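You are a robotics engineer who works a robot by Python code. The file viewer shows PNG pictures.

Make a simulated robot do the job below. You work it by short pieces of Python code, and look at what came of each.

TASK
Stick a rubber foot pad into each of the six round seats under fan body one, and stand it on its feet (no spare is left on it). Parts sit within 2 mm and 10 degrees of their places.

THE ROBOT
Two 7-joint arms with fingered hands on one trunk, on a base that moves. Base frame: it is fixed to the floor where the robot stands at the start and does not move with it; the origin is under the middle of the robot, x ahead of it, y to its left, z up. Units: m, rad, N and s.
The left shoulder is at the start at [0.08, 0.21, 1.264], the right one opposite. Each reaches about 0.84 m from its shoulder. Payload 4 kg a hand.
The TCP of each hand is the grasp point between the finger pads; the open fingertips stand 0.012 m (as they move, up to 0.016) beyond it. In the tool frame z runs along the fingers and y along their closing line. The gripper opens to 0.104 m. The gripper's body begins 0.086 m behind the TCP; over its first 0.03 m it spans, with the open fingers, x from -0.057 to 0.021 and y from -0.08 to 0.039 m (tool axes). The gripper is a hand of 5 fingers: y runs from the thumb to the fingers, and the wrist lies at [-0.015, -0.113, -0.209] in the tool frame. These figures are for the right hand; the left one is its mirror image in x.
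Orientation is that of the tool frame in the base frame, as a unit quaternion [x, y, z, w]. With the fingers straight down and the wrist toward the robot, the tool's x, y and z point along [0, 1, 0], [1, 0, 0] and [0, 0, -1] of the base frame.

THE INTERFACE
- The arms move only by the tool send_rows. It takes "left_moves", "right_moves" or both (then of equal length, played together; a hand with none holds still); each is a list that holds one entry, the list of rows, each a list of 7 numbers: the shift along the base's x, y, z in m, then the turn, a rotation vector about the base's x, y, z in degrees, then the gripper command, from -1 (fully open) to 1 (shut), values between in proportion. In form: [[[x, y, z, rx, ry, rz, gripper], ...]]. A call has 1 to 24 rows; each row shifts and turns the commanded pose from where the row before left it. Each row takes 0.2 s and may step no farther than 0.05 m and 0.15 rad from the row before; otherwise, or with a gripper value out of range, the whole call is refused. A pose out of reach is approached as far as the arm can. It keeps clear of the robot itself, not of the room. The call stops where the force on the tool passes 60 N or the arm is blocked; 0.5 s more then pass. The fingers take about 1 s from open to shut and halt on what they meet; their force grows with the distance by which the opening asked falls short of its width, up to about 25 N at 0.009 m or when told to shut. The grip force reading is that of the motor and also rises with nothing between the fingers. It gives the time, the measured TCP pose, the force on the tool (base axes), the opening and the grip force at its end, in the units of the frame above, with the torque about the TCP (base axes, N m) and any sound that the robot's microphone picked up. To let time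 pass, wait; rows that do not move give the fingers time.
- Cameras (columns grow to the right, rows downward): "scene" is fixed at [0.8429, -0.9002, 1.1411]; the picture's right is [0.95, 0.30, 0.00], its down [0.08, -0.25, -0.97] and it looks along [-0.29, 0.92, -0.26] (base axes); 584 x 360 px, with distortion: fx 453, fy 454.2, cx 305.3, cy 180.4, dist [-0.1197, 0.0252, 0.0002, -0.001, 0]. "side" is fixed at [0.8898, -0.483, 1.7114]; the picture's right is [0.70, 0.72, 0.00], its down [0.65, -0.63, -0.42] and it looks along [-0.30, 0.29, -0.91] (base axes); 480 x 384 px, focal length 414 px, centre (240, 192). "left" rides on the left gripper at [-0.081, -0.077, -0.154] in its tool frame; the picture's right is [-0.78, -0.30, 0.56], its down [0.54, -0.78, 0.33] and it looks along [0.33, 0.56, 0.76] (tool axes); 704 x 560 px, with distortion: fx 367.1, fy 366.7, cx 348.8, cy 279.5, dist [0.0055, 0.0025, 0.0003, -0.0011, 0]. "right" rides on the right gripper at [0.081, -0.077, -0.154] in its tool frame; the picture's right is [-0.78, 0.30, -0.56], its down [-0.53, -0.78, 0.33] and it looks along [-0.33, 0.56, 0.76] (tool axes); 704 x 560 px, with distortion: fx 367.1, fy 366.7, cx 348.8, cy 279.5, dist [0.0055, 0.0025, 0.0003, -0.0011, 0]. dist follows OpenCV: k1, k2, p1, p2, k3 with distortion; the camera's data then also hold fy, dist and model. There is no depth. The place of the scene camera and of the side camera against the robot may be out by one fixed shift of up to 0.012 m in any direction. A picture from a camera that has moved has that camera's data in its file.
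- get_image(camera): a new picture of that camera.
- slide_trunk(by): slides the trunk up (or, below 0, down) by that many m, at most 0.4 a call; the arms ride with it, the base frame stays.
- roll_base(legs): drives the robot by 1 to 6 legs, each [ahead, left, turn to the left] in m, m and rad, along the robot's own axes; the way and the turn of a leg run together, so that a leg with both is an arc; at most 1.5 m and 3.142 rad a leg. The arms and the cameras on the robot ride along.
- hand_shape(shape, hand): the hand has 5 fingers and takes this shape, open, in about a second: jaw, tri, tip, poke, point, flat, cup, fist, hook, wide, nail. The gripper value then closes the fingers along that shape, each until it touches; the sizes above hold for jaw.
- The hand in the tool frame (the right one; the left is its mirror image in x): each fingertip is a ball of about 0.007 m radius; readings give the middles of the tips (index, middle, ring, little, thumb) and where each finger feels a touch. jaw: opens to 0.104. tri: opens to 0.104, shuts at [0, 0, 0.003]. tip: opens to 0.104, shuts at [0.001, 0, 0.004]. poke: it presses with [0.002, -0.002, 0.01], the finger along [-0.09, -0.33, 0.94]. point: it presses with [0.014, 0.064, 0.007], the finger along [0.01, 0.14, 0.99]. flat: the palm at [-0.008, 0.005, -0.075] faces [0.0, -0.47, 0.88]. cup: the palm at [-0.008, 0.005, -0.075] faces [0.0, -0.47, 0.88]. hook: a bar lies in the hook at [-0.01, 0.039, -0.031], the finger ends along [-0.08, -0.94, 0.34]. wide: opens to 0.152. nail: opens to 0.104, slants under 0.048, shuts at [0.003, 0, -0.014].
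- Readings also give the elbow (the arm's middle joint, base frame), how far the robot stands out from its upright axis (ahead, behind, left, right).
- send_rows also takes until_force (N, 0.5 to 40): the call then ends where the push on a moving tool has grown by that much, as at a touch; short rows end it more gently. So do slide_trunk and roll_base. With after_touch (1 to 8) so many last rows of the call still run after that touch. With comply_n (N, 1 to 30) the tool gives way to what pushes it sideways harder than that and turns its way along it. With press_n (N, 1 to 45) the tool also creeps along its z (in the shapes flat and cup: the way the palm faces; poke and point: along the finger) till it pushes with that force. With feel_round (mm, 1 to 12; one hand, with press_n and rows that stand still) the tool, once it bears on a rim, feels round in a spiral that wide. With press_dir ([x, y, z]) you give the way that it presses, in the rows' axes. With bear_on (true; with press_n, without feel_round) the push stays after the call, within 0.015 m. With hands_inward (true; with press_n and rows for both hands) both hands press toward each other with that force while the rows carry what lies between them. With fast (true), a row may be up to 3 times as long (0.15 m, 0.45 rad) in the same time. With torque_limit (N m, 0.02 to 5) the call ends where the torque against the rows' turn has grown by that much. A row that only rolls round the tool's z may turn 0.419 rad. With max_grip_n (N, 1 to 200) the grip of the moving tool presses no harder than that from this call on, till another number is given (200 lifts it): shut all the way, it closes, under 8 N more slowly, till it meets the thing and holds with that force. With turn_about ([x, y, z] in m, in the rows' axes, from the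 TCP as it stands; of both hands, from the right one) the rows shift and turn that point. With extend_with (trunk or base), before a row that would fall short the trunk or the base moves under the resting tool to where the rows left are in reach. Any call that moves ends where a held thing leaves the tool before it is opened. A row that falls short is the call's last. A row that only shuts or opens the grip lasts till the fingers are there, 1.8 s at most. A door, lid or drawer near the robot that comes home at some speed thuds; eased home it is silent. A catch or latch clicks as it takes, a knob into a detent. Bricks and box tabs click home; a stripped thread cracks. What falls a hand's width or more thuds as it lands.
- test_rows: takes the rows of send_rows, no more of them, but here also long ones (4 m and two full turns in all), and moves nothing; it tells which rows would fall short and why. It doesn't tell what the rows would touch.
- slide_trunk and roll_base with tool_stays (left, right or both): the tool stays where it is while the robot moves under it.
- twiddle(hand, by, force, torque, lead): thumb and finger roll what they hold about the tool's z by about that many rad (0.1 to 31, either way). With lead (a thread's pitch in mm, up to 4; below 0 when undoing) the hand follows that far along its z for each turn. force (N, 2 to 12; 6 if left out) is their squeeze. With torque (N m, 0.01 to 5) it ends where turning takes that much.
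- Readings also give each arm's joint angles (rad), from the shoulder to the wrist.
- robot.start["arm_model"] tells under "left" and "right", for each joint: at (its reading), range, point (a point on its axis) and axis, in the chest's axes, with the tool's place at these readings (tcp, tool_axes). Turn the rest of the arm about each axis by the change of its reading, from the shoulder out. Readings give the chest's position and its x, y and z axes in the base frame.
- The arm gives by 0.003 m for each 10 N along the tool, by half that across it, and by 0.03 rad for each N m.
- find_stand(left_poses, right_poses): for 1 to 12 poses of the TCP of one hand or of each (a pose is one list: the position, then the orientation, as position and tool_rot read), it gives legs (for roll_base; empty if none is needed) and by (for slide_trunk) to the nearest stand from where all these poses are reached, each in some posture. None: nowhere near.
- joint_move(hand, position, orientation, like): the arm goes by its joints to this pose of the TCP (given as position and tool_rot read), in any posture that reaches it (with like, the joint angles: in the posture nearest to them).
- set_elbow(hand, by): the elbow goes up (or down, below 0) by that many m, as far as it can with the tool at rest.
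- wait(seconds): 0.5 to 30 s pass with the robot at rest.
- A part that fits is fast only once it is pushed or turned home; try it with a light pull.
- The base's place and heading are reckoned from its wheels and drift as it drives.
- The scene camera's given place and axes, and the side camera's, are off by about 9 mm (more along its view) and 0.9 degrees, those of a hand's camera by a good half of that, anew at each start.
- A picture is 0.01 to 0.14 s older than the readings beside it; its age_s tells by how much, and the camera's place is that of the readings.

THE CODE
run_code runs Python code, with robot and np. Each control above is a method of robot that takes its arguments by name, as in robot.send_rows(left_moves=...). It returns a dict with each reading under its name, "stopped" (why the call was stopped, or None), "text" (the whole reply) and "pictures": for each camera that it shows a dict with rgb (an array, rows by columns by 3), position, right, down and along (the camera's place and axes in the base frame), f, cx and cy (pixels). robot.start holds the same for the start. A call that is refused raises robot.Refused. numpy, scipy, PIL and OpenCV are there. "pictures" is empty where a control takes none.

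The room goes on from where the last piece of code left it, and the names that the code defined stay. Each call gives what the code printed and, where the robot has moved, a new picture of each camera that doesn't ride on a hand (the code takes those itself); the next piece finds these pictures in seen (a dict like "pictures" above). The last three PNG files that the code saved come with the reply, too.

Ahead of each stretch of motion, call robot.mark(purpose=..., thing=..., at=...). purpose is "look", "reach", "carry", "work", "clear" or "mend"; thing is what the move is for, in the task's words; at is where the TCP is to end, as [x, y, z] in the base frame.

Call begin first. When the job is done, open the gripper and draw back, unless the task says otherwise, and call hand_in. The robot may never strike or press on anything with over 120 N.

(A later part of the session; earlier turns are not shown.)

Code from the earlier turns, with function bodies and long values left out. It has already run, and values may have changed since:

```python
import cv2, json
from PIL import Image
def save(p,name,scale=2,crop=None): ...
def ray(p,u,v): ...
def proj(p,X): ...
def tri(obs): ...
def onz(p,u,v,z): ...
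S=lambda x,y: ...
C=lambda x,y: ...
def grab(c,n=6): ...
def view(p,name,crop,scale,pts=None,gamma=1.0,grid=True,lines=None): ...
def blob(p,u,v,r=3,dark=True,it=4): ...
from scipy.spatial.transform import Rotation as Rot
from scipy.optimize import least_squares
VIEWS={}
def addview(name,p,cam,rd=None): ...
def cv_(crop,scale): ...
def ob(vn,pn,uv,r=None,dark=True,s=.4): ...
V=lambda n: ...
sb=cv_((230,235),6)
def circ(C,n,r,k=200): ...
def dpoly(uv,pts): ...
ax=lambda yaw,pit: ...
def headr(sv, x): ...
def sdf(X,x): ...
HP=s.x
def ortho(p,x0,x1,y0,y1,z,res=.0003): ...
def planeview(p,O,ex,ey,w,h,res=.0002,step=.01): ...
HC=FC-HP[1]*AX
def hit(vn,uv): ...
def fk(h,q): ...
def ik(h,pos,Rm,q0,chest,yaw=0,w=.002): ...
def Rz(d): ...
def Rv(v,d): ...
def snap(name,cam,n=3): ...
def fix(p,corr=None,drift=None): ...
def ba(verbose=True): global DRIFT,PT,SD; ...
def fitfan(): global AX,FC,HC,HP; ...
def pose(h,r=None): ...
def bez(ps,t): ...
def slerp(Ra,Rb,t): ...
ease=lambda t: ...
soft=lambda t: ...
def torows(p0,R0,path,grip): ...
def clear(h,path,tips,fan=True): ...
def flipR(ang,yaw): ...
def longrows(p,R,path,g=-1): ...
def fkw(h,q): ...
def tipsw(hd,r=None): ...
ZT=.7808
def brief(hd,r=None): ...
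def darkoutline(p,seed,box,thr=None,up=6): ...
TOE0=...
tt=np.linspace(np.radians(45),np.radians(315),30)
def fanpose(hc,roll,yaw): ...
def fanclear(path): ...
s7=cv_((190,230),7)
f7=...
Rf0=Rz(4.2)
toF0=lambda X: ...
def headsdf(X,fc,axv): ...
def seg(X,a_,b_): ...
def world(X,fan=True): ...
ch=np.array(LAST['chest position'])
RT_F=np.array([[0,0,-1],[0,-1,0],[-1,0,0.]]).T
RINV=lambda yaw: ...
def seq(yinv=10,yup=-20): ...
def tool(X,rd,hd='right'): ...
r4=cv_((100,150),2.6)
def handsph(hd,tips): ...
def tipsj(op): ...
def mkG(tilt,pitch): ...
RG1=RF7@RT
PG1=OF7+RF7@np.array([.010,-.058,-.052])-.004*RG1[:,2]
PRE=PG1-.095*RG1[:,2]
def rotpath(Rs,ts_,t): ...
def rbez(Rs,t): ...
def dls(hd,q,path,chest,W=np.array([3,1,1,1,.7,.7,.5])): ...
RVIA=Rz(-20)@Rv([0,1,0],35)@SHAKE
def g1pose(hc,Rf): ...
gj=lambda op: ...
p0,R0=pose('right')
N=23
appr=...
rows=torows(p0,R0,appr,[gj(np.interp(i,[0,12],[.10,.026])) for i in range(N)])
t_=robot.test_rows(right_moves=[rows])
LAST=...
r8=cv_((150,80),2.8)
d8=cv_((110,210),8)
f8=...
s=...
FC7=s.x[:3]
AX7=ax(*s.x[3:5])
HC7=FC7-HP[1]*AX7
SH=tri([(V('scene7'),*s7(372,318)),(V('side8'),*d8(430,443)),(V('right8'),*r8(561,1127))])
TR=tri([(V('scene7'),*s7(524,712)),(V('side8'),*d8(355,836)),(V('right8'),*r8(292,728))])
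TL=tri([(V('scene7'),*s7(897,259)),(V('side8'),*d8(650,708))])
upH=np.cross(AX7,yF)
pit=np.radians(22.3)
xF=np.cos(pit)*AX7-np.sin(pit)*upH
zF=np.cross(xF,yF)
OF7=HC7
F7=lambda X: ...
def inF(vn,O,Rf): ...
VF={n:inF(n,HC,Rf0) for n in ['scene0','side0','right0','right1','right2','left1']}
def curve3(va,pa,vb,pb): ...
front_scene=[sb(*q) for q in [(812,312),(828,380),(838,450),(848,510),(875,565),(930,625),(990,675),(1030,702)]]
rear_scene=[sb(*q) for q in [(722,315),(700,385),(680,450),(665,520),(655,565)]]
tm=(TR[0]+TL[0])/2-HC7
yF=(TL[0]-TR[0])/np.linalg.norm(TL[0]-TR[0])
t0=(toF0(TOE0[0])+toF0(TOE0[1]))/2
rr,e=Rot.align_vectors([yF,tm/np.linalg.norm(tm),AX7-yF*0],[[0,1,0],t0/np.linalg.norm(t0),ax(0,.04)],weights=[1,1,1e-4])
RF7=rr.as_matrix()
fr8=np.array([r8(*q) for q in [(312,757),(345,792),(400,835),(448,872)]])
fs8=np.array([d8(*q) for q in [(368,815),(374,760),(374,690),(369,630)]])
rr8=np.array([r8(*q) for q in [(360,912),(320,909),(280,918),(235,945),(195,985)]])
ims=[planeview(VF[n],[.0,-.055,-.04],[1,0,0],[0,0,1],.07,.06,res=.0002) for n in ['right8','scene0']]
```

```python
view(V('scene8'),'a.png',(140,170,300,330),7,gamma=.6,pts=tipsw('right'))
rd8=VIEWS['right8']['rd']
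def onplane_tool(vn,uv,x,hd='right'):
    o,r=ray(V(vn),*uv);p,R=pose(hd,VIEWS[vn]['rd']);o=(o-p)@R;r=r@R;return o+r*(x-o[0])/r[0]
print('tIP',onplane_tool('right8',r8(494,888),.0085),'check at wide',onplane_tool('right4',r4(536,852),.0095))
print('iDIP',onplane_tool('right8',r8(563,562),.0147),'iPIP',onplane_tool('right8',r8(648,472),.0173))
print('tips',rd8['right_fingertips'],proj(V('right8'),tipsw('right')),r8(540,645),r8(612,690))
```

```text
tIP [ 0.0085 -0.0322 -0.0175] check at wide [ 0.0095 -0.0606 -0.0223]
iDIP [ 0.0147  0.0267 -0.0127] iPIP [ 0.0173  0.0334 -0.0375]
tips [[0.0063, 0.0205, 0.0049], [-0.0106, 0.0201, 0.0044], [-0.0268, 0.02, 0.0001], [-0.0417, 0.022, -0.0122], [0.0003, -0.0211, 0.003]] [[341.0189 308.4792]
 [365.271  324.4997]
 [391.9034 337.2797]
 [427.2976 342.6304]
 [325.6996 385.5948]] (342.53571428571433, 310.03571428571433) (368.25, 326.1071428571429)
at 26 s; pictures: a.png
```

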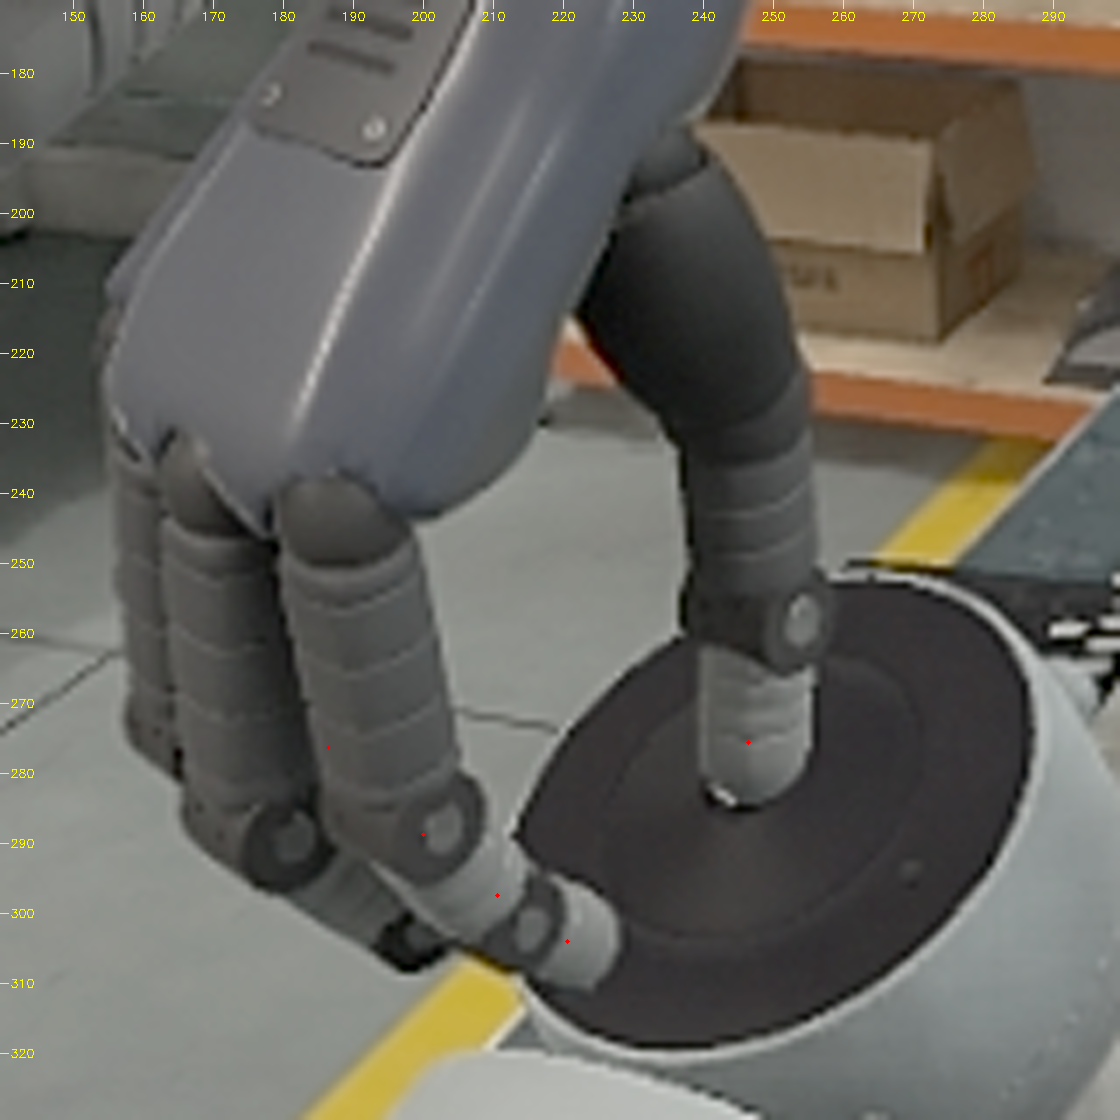

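```python
def handsph(hd,tips):
    S_=[];m=1 if hd=='right' else -1
    kn=[(.009,.024,-.083),(-.01,.028,-.088),(-.029,.026,-.086),(-.046,.017,-.088)]
    for k,t in zip(kn,tips):
        k=np.array(k)*[m,1,1];t=np.array(t,float);L=np.linalg.norm(t-k);d_=(t-k)/L;out=np.array([0,d_[2],-d_[1]])
        mid=k+.52*(t-k)+out*.0115
        for u in np.linspace(0,1,4)[:-1]:S_.append((*(k+(mid-k)*u),.0095))
        for u in np.linspace(0,1,4):S_.append((*(mid+(t-mid)*u),.009-.002*u))
    t=np.array(tips[4],float);k=np.array([.002*m,-.025,-.095]);ip=t+[0,-.011*np.clip((.06+t[1])/.039,0,1.1),-.0205]
    for u in np.linspace(0,1,6):S_.append((*(k+(ip-k)*u+[0,-.006*np.sin(np.pi*u),0]),[.014,.016,.015,.010,.009,.0088][int(round(u*5))]))
    S_+= [(*(ip+t)/2,.0075),(*t,.0075)]
    for x in (.006,-.017,-.041):
        for y,z in((.010,-.090),(-.012,-.102),(-.035,-.115)):S_.append((m*x,y,z,.016))
    for u in np.linspace(0,1,5):S_.append((-.015*m,-.055-.058*u,-.13-.079*u,.036+.01*u))
    S_.append((.081*m,-.077,-.154,.022));S_.append((.05*m,-.077,-.157,.01))
    return np.array(S_)
ymid=lambda z:np.interp(z,[-.086,-.07,-.055,-.04,-.02],[-.0455,-.050,-.0545,-.059,-.0605])
xfront=lambda z:np.interp(z,[-.075,-.0675,-.054,-.039,-.027,-.017],[.048,.039,.027,.016,.010,.008])
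def mkG(tilt,roll,pitch): return Rv([0,1,0],pitch)@Rv([1,0,0],roll)@Rv([0,0,1],tilt)@RT_F
print(mkG(0,15,0)[:,1],mkG(0,0,-8)[:,2])
for x,z,tilt,roll,pitch in [(.016,-.061,0,15,0),(.016,-.061,5,15,0),(.016,-.061,0,15,-8),(.018,-.059,0,12,-8),(.012,-.063,0,12,-8),(.02,-.06,-5,15,-8),(.016,-.061,-5,10,-8),(.016,-.061,-8,10,-5)]:
    RT=mkG(tilt,roll,pitch);GF=np.array([x,ymid(z),z])-.004*RT[:,2]
    RG1=RF7@RT;PG1=OF7+RF7@GF
    tp=np.array(tipsj(.012))@RT.T+GF
    S_=handsph('right',tipsj(.012));SF=S_[:,:3]@RT.T+GF;low=(SF[:,2]-S_[:,3]+.087)[:-2]
    c_open=clear('right',[(PG1-d_*RG1[:,2],RG1) for d_ in np.linspace(0,.07,15)],tipsj(.022));c_sh=clear('right',[(PG1,RG1)],tipsj(.012))
    print((x,z,tilt,roll,pitch),'head open',c_open['head'],'shut',c_sh['head'][0],'fan2',c_open['fan2'],'bench',c_open['bench'][0],'upright low',low.min().round(4),low.argmin(),'cover',(xfront(tp[:3,2])-tp[:3,0]).round(3),'z',tp[[0,1,4],2].round(3))
```

```text
[ 0.     -0.9659 -0.2588] [-0.9903  0.     -0.1392]
(0.016, -0.061, 0, 15, 0) head open (-0.0034, 0, 33) shut -0.0009 fan2 (-0.0007, 5, 3) bench 0.0206 upright low 0.0016 0 cover [ 0.026  0.011 -0.004] z [-0.07  -0.054 -0.057]
(0.016, -0.061, 5, 15, 0) head open (-0.0054, 0, 33) shut -0.0026 fan2 (0.0048, 4, 3) bench 0.022 upright low 0.0029 2 cover [ 0.025  0.01  -0.005] z [-0.07  -0.054 -0.057]
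(0.016, -0.061, 0, 15, -8) head open (-0.0064, 0, 33) shut -0.0037 fan2 (0.0041, 7, 3) bench 0.0199 upright low 0.0079 3 cover [ 0.025  0.012 -0.001] z [-0.07  -0.054 -0.057]
(0.018, -0.059, 0, 12, -8) head open (-0.0047, 0, 33) shut -0.0029 fan2 (0.0055, 7, 3) bench 0.0216 upright low 0.0113 3 cover [ 0.02   0.008 -0.005] z [-0.067 -0.051 -0.056]
(0.012, -0.063, 0, 12, -8) head open (-0.0042, 0, 33) shut -0.0016 fan2 (0.004, 8, 3) bench 0.0167 upright low 0.0073 3 cover [0.031 0.017 0.003] z [-0.071 -0.055 -0.06 ]
(0.02, -0.06, -5, 15, -8) head open (-0.001, 0, 34) shut 0.0008 fan2 (-0.0016, 9, 3) bench 0.0217 upright low 0.0076 3 cover [ 0.021  0.008 -0.004] z [-0.069 -0.053 -0.056]
(0.016, -0.061, -5, 10, -8) head open (-0.0022, 0, 33) shut -0.0002 fan2 (0.0005, 10, 3) bench 0.0187 upright low 0.0093 3 cover [ 0.025  0.012 -0.001] z [-0.069 -0.053 -0.058]
(0.016, -0.061, -8, 10, -5) head open (0.0003, 0, 33) shut 0.0021 fan2 (-0.0057, 8, 2) bench 0.0183 upright low 0.0068 3 cover [ 0.026  0.013 -0.001] z [-0.069 -0.053 -0.058]
at 26 s; pictures: none, as the robot has not moved
```

```python
x,z,tilt,roll,pitch=.014,-.063,-1,11,-7
RT=mkG(tilt,roll,pitch);GF=np.array([x,ymid(z),z])-.004*RT[:,2]
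RG1=RF7@RT;PG1=OF7+RF7@GF
S_=handsph('right',tipsj(.012));SF=S_[:,:3]@RT.T+GF;print('upright low',(SF[:,2]-S_[:,3]+.087)[:-2].min(),clear('right',[(PG1,RG1)],tipsj(.012)))
p0,R0=pose('right')
RM=RF7@mkG(5,roll,pitch);PM=PG1-.036*RG1[:,2]+.001*RG1[:,1]
N=6;path=[(bez([p0,PM-.025*RM[:,2]-.003*RM[:,1],PM],soft(t)),slerp(R0,RM,soft(t))) for t in np.arange(1,N+1)/N]
rest=[(PM+(PG1+.001*RG1[:,1]-PM)*t,slerp(RM,RG1,t)) for t in np.linspace(0,1,7)]
print(clear('right',path,tipsj(.024)));print(clear('right',rest,tipsj(.022)))
rows=torows(p0,R0,path,gj(.022));t_=robot.test_rows(right_moves=[rows]);print(t_['text'])
if 'every row' in t_['text']:
    LAST=robot.send_rows(right_moves=[rows]);brief('right')
    p,R=pose('right');print('err',p-PM,np.degrees(Rot.from_matrix(R@RM.T).as_rotvec()))
    snap('right9','right',2);snap('side9','side',2)
    tp=np.array(tipsj(.012))@RG1.T+PG1
    view(V('right9'),'a.png',(150,200,450,520),4,gamma=.8,pts=tp,lines=[circ(FC7,AX7,.0505)]);view(V('side9'),'b.png',(110,230,230,350),8)
```

```text
upright low 0.0068469393334672085 {'bench': (0.0208, 0, 13), 'nest': (0.172, 0, 33), 'sheet': (0.1985, 0, 35), 'fan2': (0.0071, 0, 1), 'fan2feet': (0.0319, 0, 5), 'head': (-0.0006, 0, 33)}
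{'bench': (0.0499, 5, 13), 'nest': (0.1873, 5, 35), 'sheet': (0.2139, 5, 35), 'fan2': (0.0041, 5, 3), 'fan2feet': (0.0443, 5, 6), 'head': (0.0108, 5, 35)}
{'bench': (0.0178, 6, 13), 'nest': (0.1688, 6, 35), 'sheet': (0.1961, 6, 35), 'fan2': (0.0043, 1, 3), 'fan2feet': (0.0271, 6, 5), 'head': (-0.0026, 6, 33)}
every row is in reach
right fingertips at the last pose, as now bent (base frame): [[0.665, -0.541, 0.84], [0.649, -0.536, 0.838], [0.633, -0.533, 0.839], [0.616, -0.533, 0.847], [0.67, -0.503, 0.857]]
t 27.5 stop None {'position': [0.6627, -0.5219, 0.8526], 'tool_rot': [0.965, -0.151, 0.103, -0.187], 'wrist_force': [0.3, 0.3, 0.2], 'ft_torque': [0.04, -0.02, -0.02], 'opening': 0.0219, 'grip_force': 0.1, 'fingertips': [[0.0056, 0.0177, 0.0039], [-0.0116, 0.0174, 0.0042], [-0.0267, 0.0192, 0.0005], [-0.0415, 0.0209, -0.0115], [-0.0004, -0.0194, 0.0025]], 'joint angles': [-0.939, 0.36, 1.3, 1.78, 2.559, 1.689, -1.719], "joints allow a turn about the tool's z of": [4.538, -0.349]} {}
err [-0.0011  0.001   0.0022] [-0.1685  0.09   -0.0656]
at 27 s; pictures: scene, side, a.png, b.png
```

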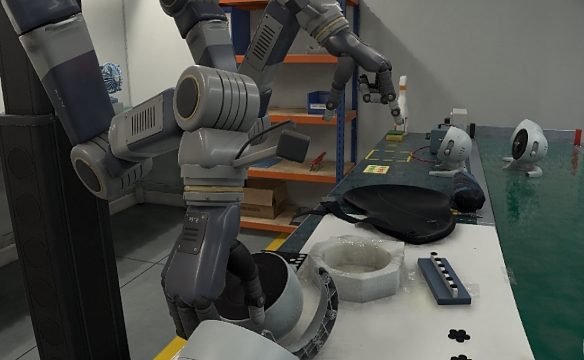

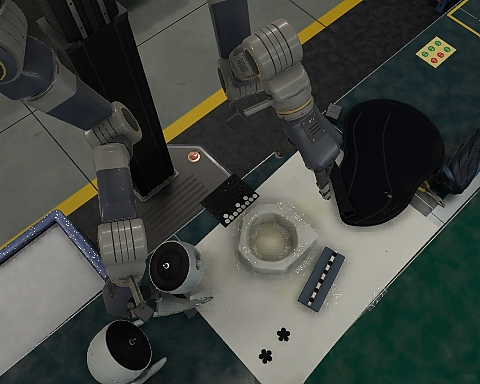

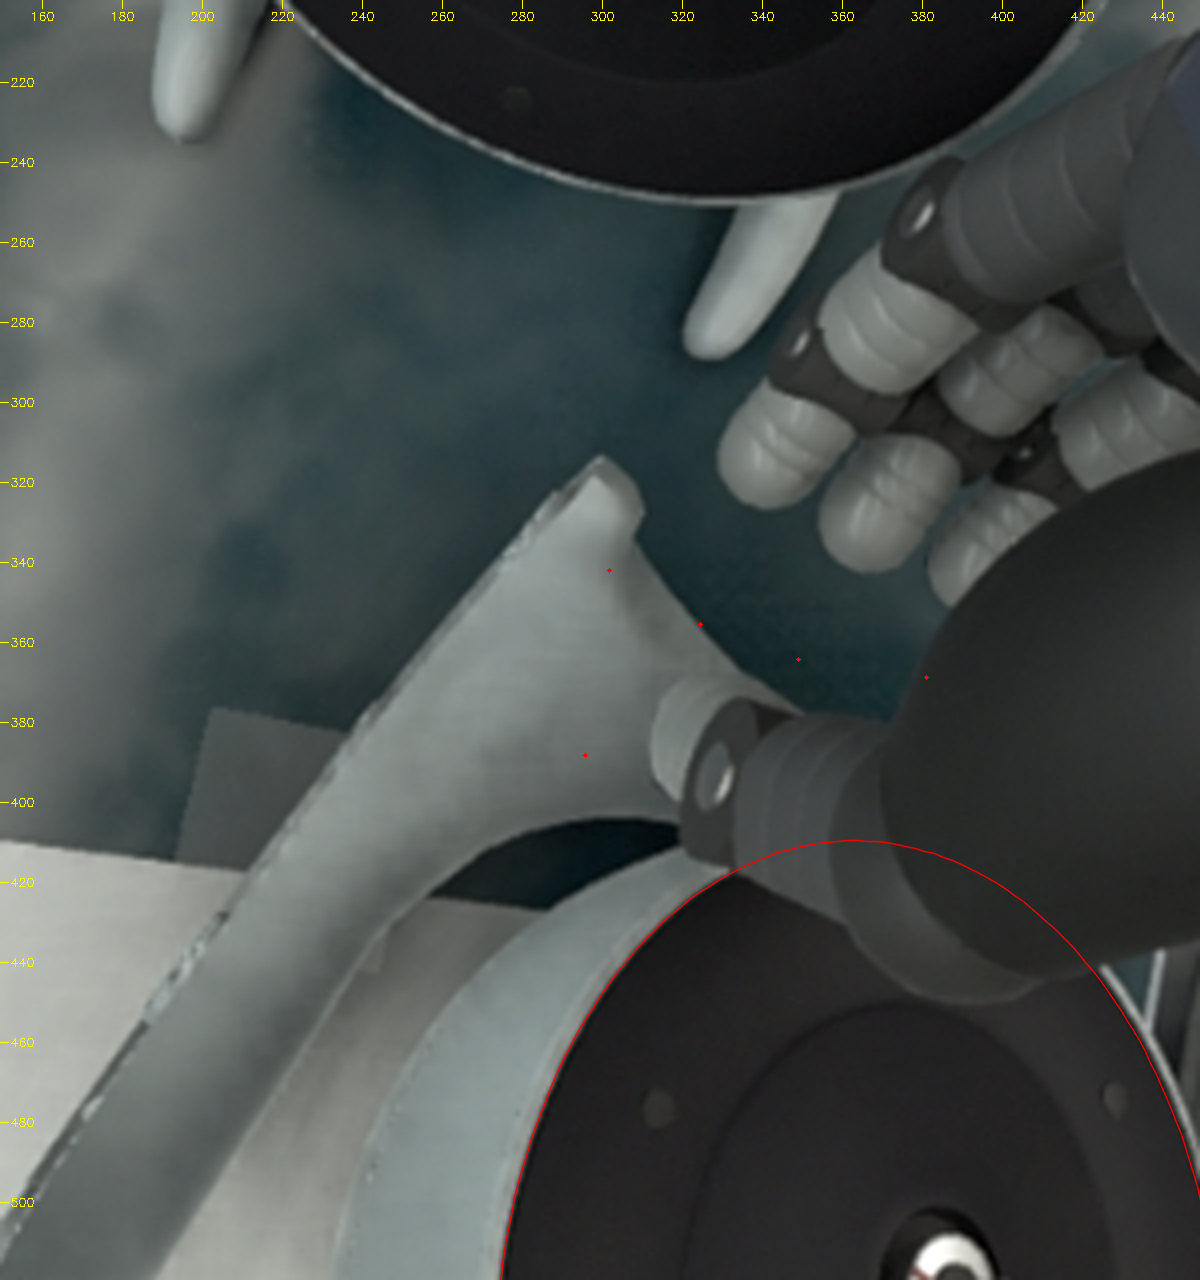

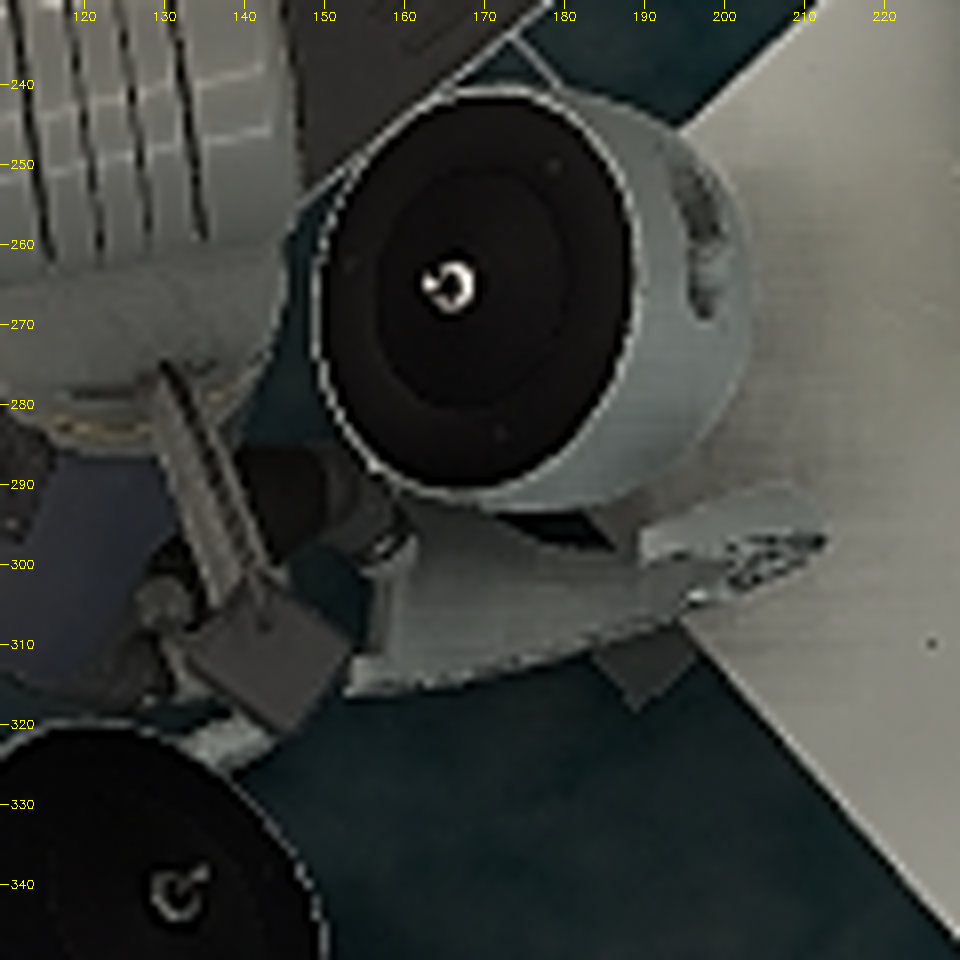

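```python
p0,R0=pose('right');PT1=PG1+.001*RG1[:,1]
path=[(p0+(PT1-p0)*t,slerp(R0,RG1,t*t)) for t in (.2,.42,.64,.84,1)]
LAST=robot.send_rows(right_moves=[torows(p0,R0,path,gj(.022))],until_force=5);brief('right')
p,R=pose('right');print('err',p-PT1,np.degrees(Rot.from_matrix(R@RG1.T).as_rotvec()))
snap('right10','right',2);snap('side10','side',2)
view(V('right10'),'a.png',(150,200,500,560),3.5,gamma=.8,lines=[circ(FC7,AX7,.0505)]);view(V('side10'),'b.png',(110,230,230,350),8,lines=[circ(FC7,AX7,.0505)])
```

```text
t 29.5 stop None {'position': [0.6748, -0.5097, 0.818], 'tool_rot': [0.954, -0.143, 0.11, -0.238], 'wrist_force': [0.8, -0.5, -0.3], 'ft_torque': [-0.01, 0.02, -0.01], 'opening': 0.0219, 'grip_force': 0.1, 'fingertips': [[0.0056, 0.0177, 0.0039], [-0.0116, 0.0174, 0.0042], [-0.0267, 0.0192, 0.0005], [-0.0415, 0.0209, -0.0115], [-0.0004, -0.0194, 0.0025]], 'joint angles': [-0.977, 0.379, 1.428, 1.693, 2.66, 1.573, -1.749], "joints allow a turn about the tool's z of": [4.538, -0.524]} {}
err [ 0.0009 -0.0021 -0.0014] [-0.1073  0.0963  0.2293]
at 29 s; pictures: scene, side, a.png, b.png
```

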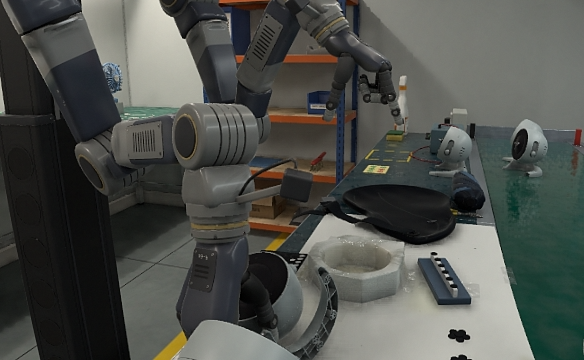

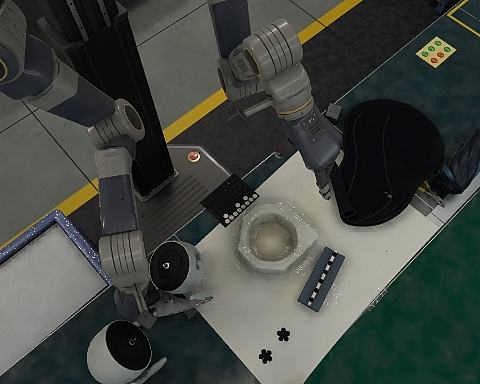

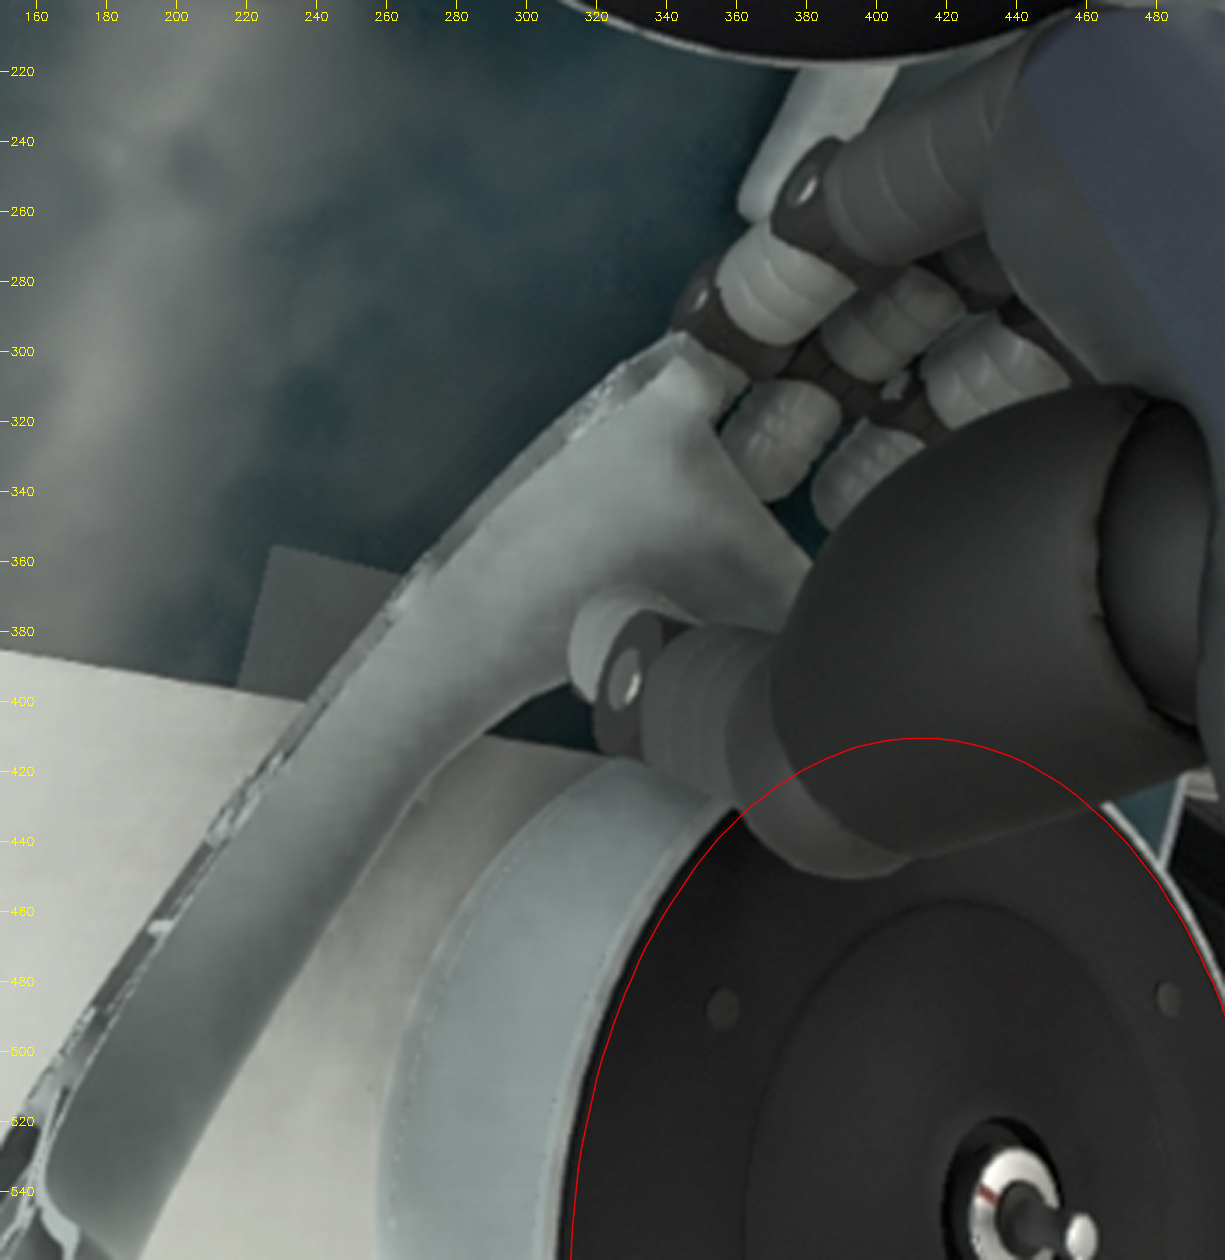

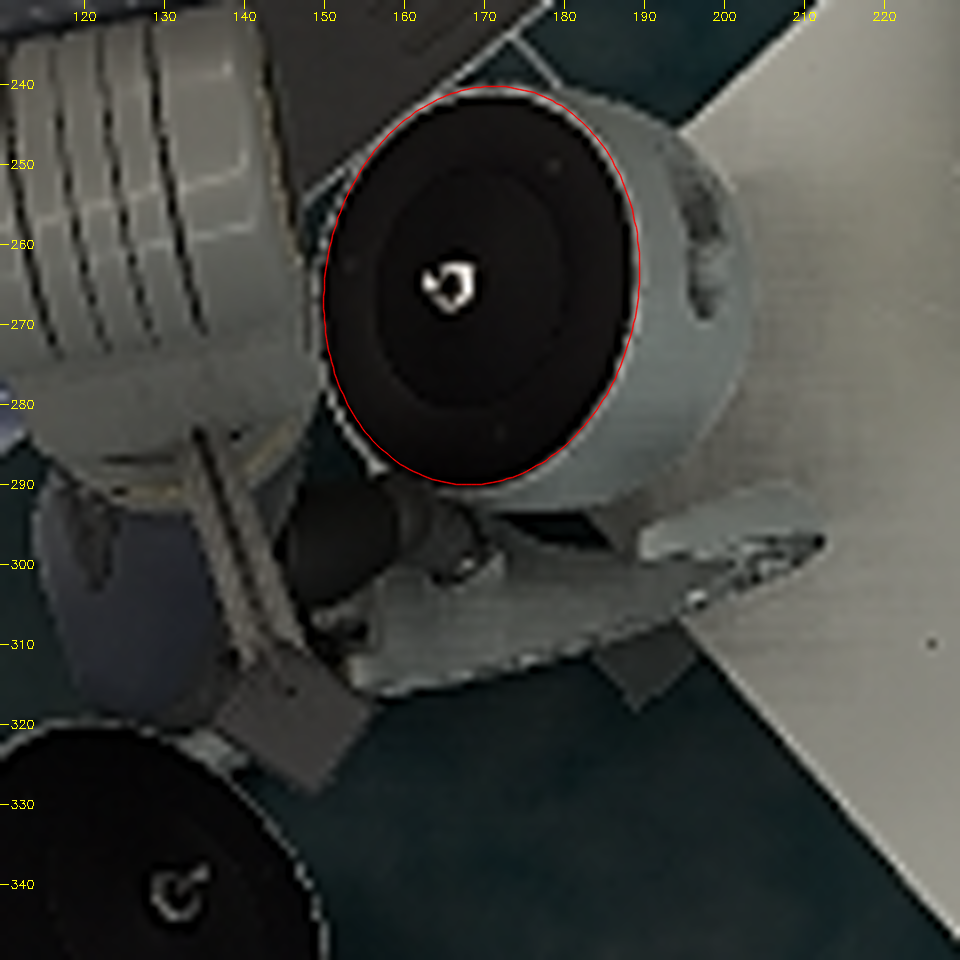

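```python
LAST=robot.send_rows(right_moves=[[[0,0,0,0,0,0,gj(.012)],[0,0,0,0,0,0,1],[0,0,0,0,0,0,1]]]);brief('right')
p,R=pose('right')
print('tips F',F7(tipsw('right')));print('touch F',[None if t is None else F7(R@np.array(t)+p) for t in LAST['right_touch']])
snap('right11','right',2);snap('side11','side',2);snap('scene11','scene',2)
view(V('right11'),'a.png',(150,200,500,560),3.5,gamma=.8,lines=[circ(FC7,AX7,.0505)]);view(V('side11'),'b.png',(110,230,230,350),8,lines=[circ(FC7,AX7,.0505)])
```

```text
t 30.8 stop None {'position': [0.6747, -0.5093, 0.8178], 'tool_rot': [0.954, -0.142, 0.11, -0.239], 'wrist_force': [0.0, -0.2, 0.4], 'mean force': [0.05, 0.56, 0.34], 'ft_torque': [-0.05, -0.05, 0.04], 'opening': 0.0114, 'grip_force': 25.6, 'fingertips': [[0.0043, 0.0122, 0.0042], [-0.0096, 0.012, 0.0023], [-0.0279, 0.0104, -0.0009], [-0.0421, 0.0108, -0.0121], [-0.0001, -0.0116, 0.0018]], 'touch': [[0.0048, 0.0083, 0.0044], [-0.0105, 0.0074, 0.0029], [-0.0269, 0.0043, 0.0008], None, [0.0001, -0.0073, 0.0027]], 'joint angles': [-0.983, 0.377, 1.428, 1.693, 2.658, 1.573, -1.745], "joints allow a turn about the tool's z of": [4.538, -0.524]} {}
tips F [[ 0.0136 -0.066  -0.0713]
 [ 0.0139 -0.0685 -0.0575]
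 [ 0.0149 -0.0706 -0.039 ]
 [ 0.0244 -0.0739 -0.024 ]
 [ 0.0153 -0.0435 -0.0621]]
touch F [array([ 0.0134, -0.062 , -0.0711]), array([ 0.0131, -0.0642, -0.0558]), array([ 0.0133, -0.0644, -0.039 ]), None, array([ 0.0145, -0.0477, -0.0632])]
at 31 s; pictures: scene, side, a.png, b.png
```

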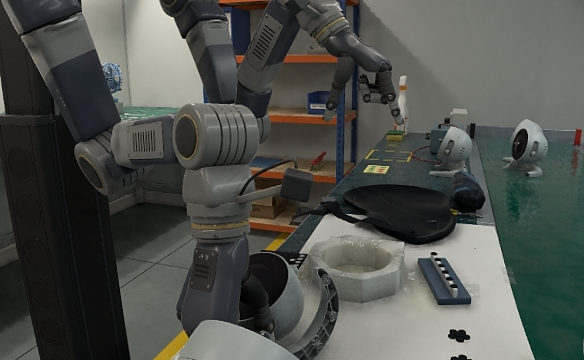

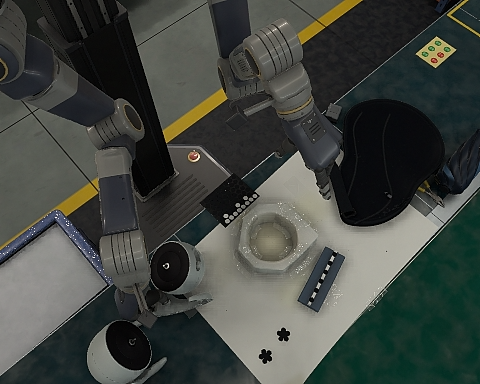

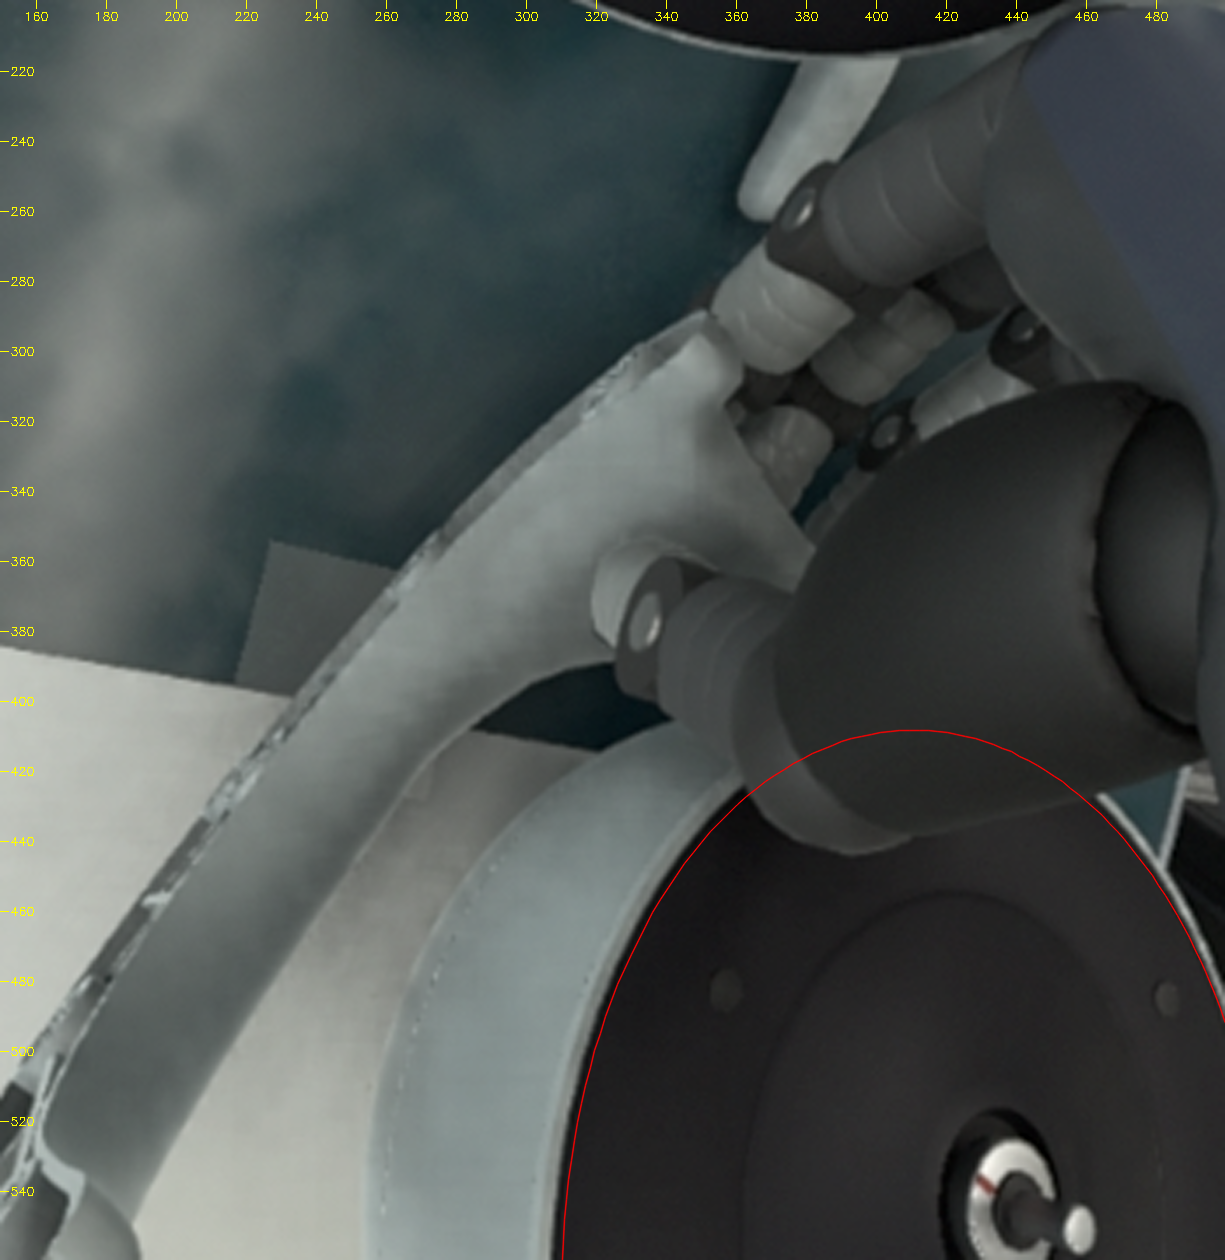

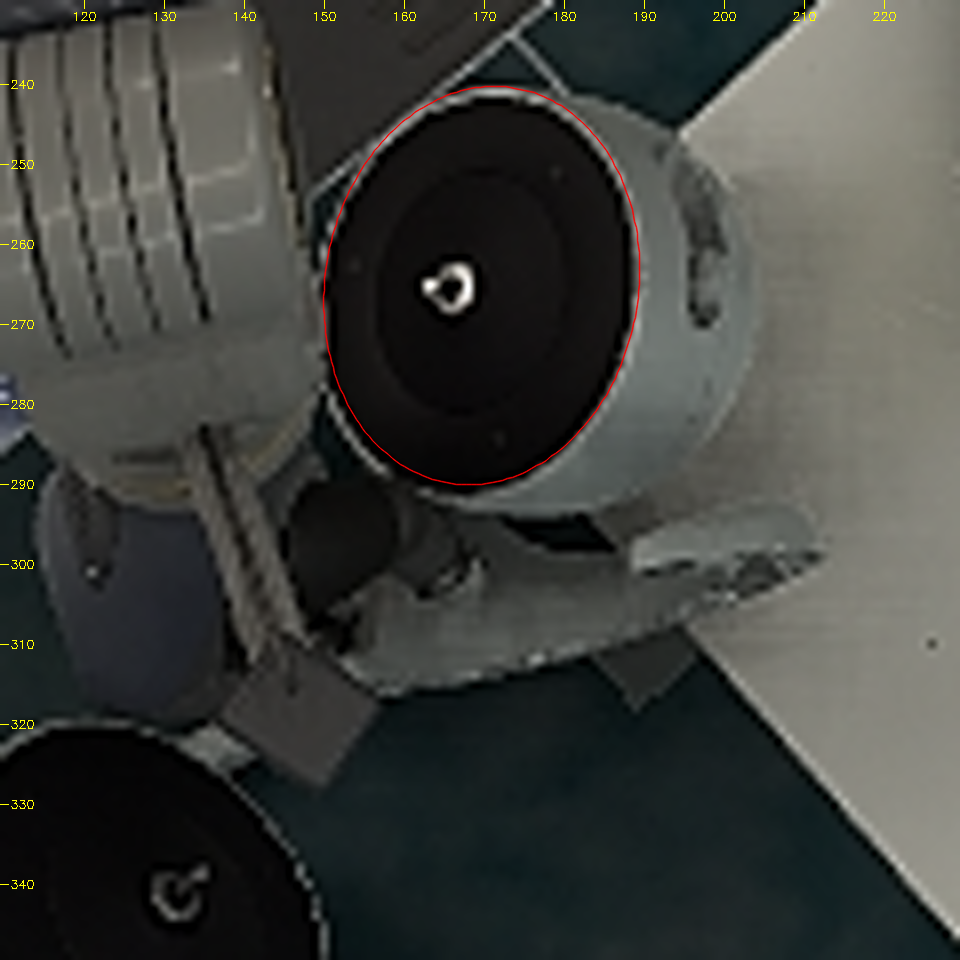

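```python
p0,R0=pose('right')
RF11=RF7@Rv([1,0,0],-2.2);OF11=OF7+[.0005,-.001,0]
GF=RF11.T@(p0-OF11);RT=RF11.T@R0
def g1pose(hc,Rf): return np.array(hc)+Rf@GF,Rf@RT
HF=np.array([.69,-.40,ZT+.0555]);YINV=3
RV2=Rz(-16)@Rv([0,1,0],-48)@RINV(0)
RV2=slerp(RF11,RINV(YINV),.5);RV2=Rz(-12)@RV2
N=20
def inv_at(t):
    hc=bez([OF11,OF11+[.012,.022,.022],HF+[0,0,.012],HF+[0,0,.009]],t)
    return g1pose(hc,rbez([RF11,RV2,RINV(YINV)],soft(t)))
inv=[inv_at(t) for t in np.arange(1,N+1)/N]
print(clear('right',inv,LAST['right_fingertips'],False))
SP=np.r_[np.c_[.008+.055*np.cos(tt),.055*np.sin(tt),np.full(30,-.087)],[[.062,.046,-.084],[.062,-.046,-.084],[0,-.069,.018]],circ([.0326,0,.0015],ax(0,.04),.054,30)]
low=[min(((SP-GF)@RT@R.T+p)[:,2].min(),((-GF)@RT@R.T+p)[2]-.055)-ZT for p,R in inv];print(np.round(low,3))
rows=torows(p0,R0,inv,1);print(robot.test_rows(right_moves=[rows])['text'])
for q,e,el in dls('right',LAST['right_joint angles'],inv[1::2],ch):print(q.round(2),round(e,4),el.round(2))
```

```text
{'bench': (0.0269, 0, 13), 'nest': (0.1408, 19, 33), 'sheet': (0.0726, 19, 49), 'fan2': (0.0103, 0, 2), 'fan2feet': (0.0363, 0, 5)}
[0.001 0.003 0.006 0.008 0.009 0.01  0.011 0.012 0.013 0.013 0.013 0.013
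 0.013 0.012 0.012 0.012 0.011 0.01  0.01  0.009]
every row is in reach
right fingertips at the last pose, as now bent (base frame): [[0.68, -0.464, 0.918], [0.681, -0.466, 0.904], [0.68, -0.468, 0.886], [0.67, -0.473, 0.871], [0.677, -0.44, 0.908]]
[-1.13  0.28  1.45  1.76  2.71  1.54 -1.6 ] 0.0 [ 0.35 -0.37  0.97]
[-1.31 -0.07  1.28  1.85  2.84  1.54 -1.17] 0.0149 [ 0.3  -0.47  0.96]
[-1.15 -0.21  0.93  1.9   2.81  1.46 -0.89] 0.0 [ 0.28 -0.51  0.97]
[-1.19 -0.33  0.76  1.92  2.63  1.4  -0.6 ] 0.0 [ 0.27 -0.54  0.98]
[-1.21 -0.39  0.6   1.89  2.38  1.37 -0.33] 0.0 [ 0.27 -0.56  0.99]
[-1.24 -0.42  0.49  1.8   2.13  1.39 -0.1 ] 0.0 [ 0.27 -0.57  1.  ]
[-1.26 -0.41  0.42  1.68  1.9   1.42  0.09] 0.0 [ 0.28 -0.57  1.  ]
[-1.28 -0.39  0.39  1.55  1.71  1.47  0.25] 0.0 [ 0.28 -0.57  0.99]
[-1.29 -0.37  0.39  1.43  1.55  1.51  0.37] 0.0 [ 0.29 -0.56  0.99]
[-1.3  -0.35  0.4   1.33  1.44  1.55  0.46] 0.0 [ 0.29 -0.56  0.99]
at 31 s; pictures: scene, side
```

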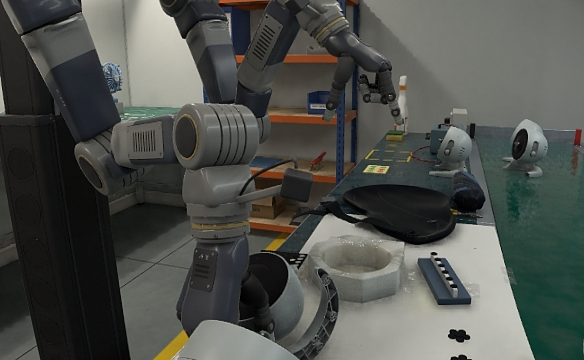

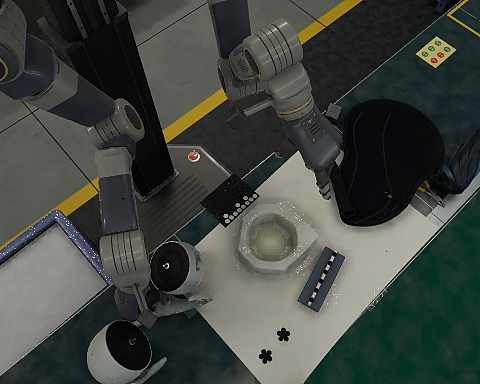

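```python
robot.mark(purpose="carry",thing="fan body one",at=inv[-1][0].tolist())
LAST=robot.send_rows(right_moves=[rows[:7]]);brief('right')
p,R=pose('right');print('err',p-inv[6][0],np.degrees(Rot.from_matrix(R@inv[6][1].T).as_rotvec()))
snap('right12','right',1)
A=VIEWS['right11']['rgb'][240:560,140:520];B=VIEWS['right12']['rgb'][240:560,140:520]
Image.fromarray(cv2.resize(np.hstack([A,B]),None,fx=2.1,fy=2.1)).save('a.png')
```

```text
t 32.7 stop None {'position': [0.6863, -0.4922, 0.8669], 'tool_rot': [0.923, -0.109, 0.346, -0.13], 'wrist_force': [-1.0, -0.5, -2.5], 'ft_torque': [-0.16, -0.02, 0.04], 'opening': 0.0113, 'grip_force': 25.2, 'fingertips': [[0.0053, 0.011, 0.0032], [-0.0096, 0.012, 0.0023], [-0.0283, 0.0111, 0.0001], [-0.0421, 0.0102, -0.0116], [-0.0012, -0.0126, 0.0018]], 'touch': [[0.0055, 0.007, 0.0035], [-0.0108, 0.0068, 0.0043], [-0.0276, 0.007, 0.0018], None, [-0.0006, -0.008, 0.0012]], 'joint angles': [-1.695, 0.658, 2.101, 1.927, 2.393, 0.888, -1.557], "joints allow a turn about the tool's z of": [3.84, -0.524]} {}
err [0.0002 0.0003 0.0007] [-0.0612 -0.12   -0.0782]
at 33 s; pictures: scene, side, a.png
```

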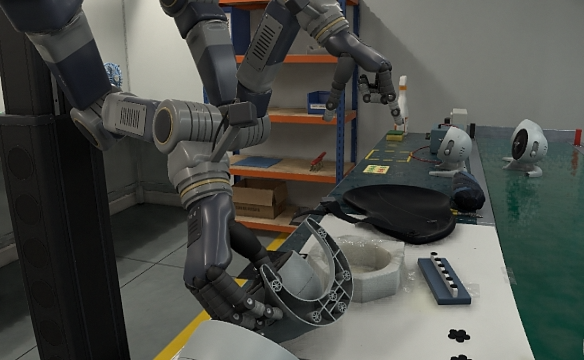

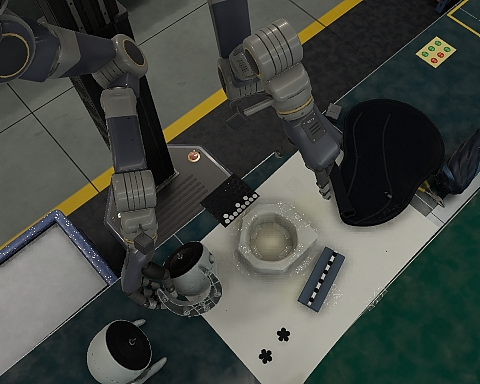

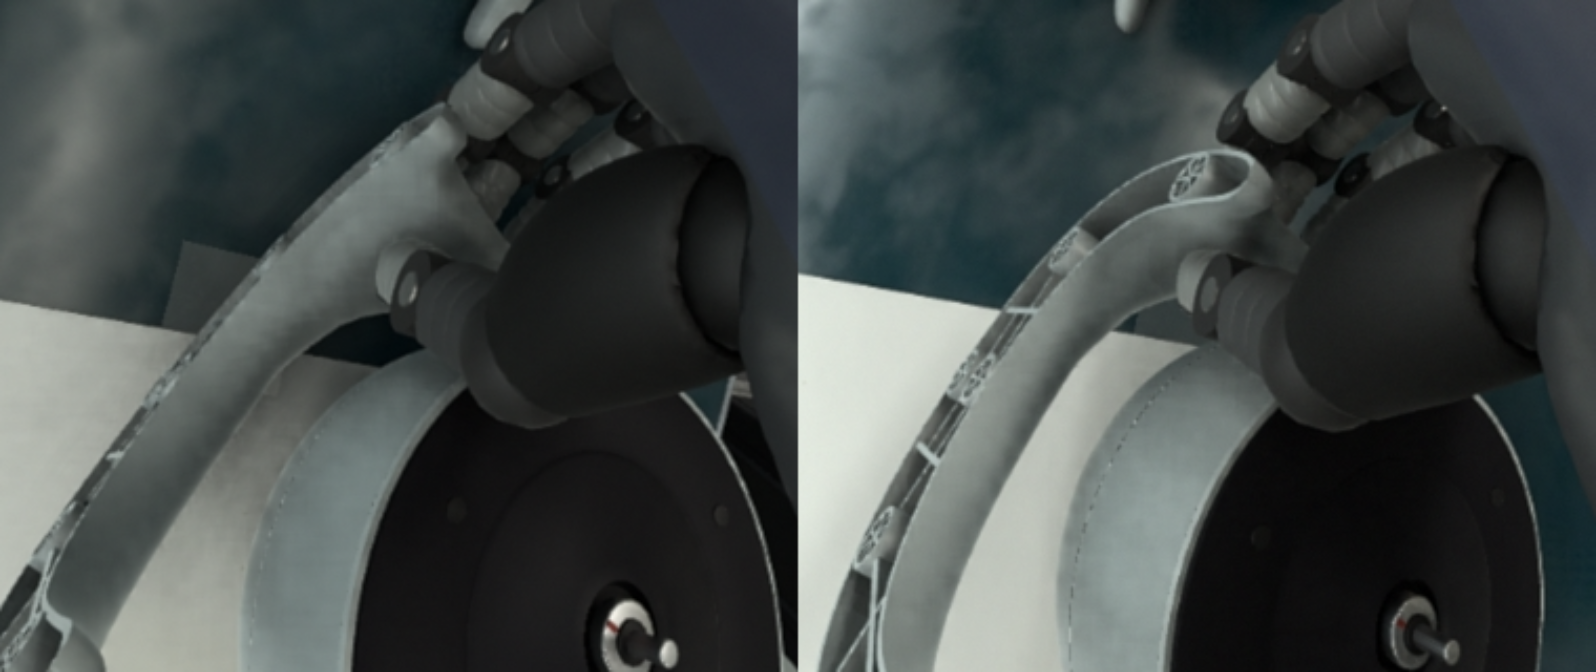

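```python
snap('right12','right',3);snap('scene12','scene',4);snap('side12','side',4)
print(LAST['right_elbow'],LAST['chest position'])
view(V('scene12'),'a.png',(250,205,370,345),9,gamma=.8);view(V('side12'),'b.png',(145,230,235,325),12,gamma=.8);view(V('right12'),'c.png',(130,290,390,560),4.5,gamma=.8)
```

```text
[0.2888, -0.2567, 1.0344] [0.2531, -0.2356, 1.2639]
at 33 s; pictures: a.png, b.png, c.png
```

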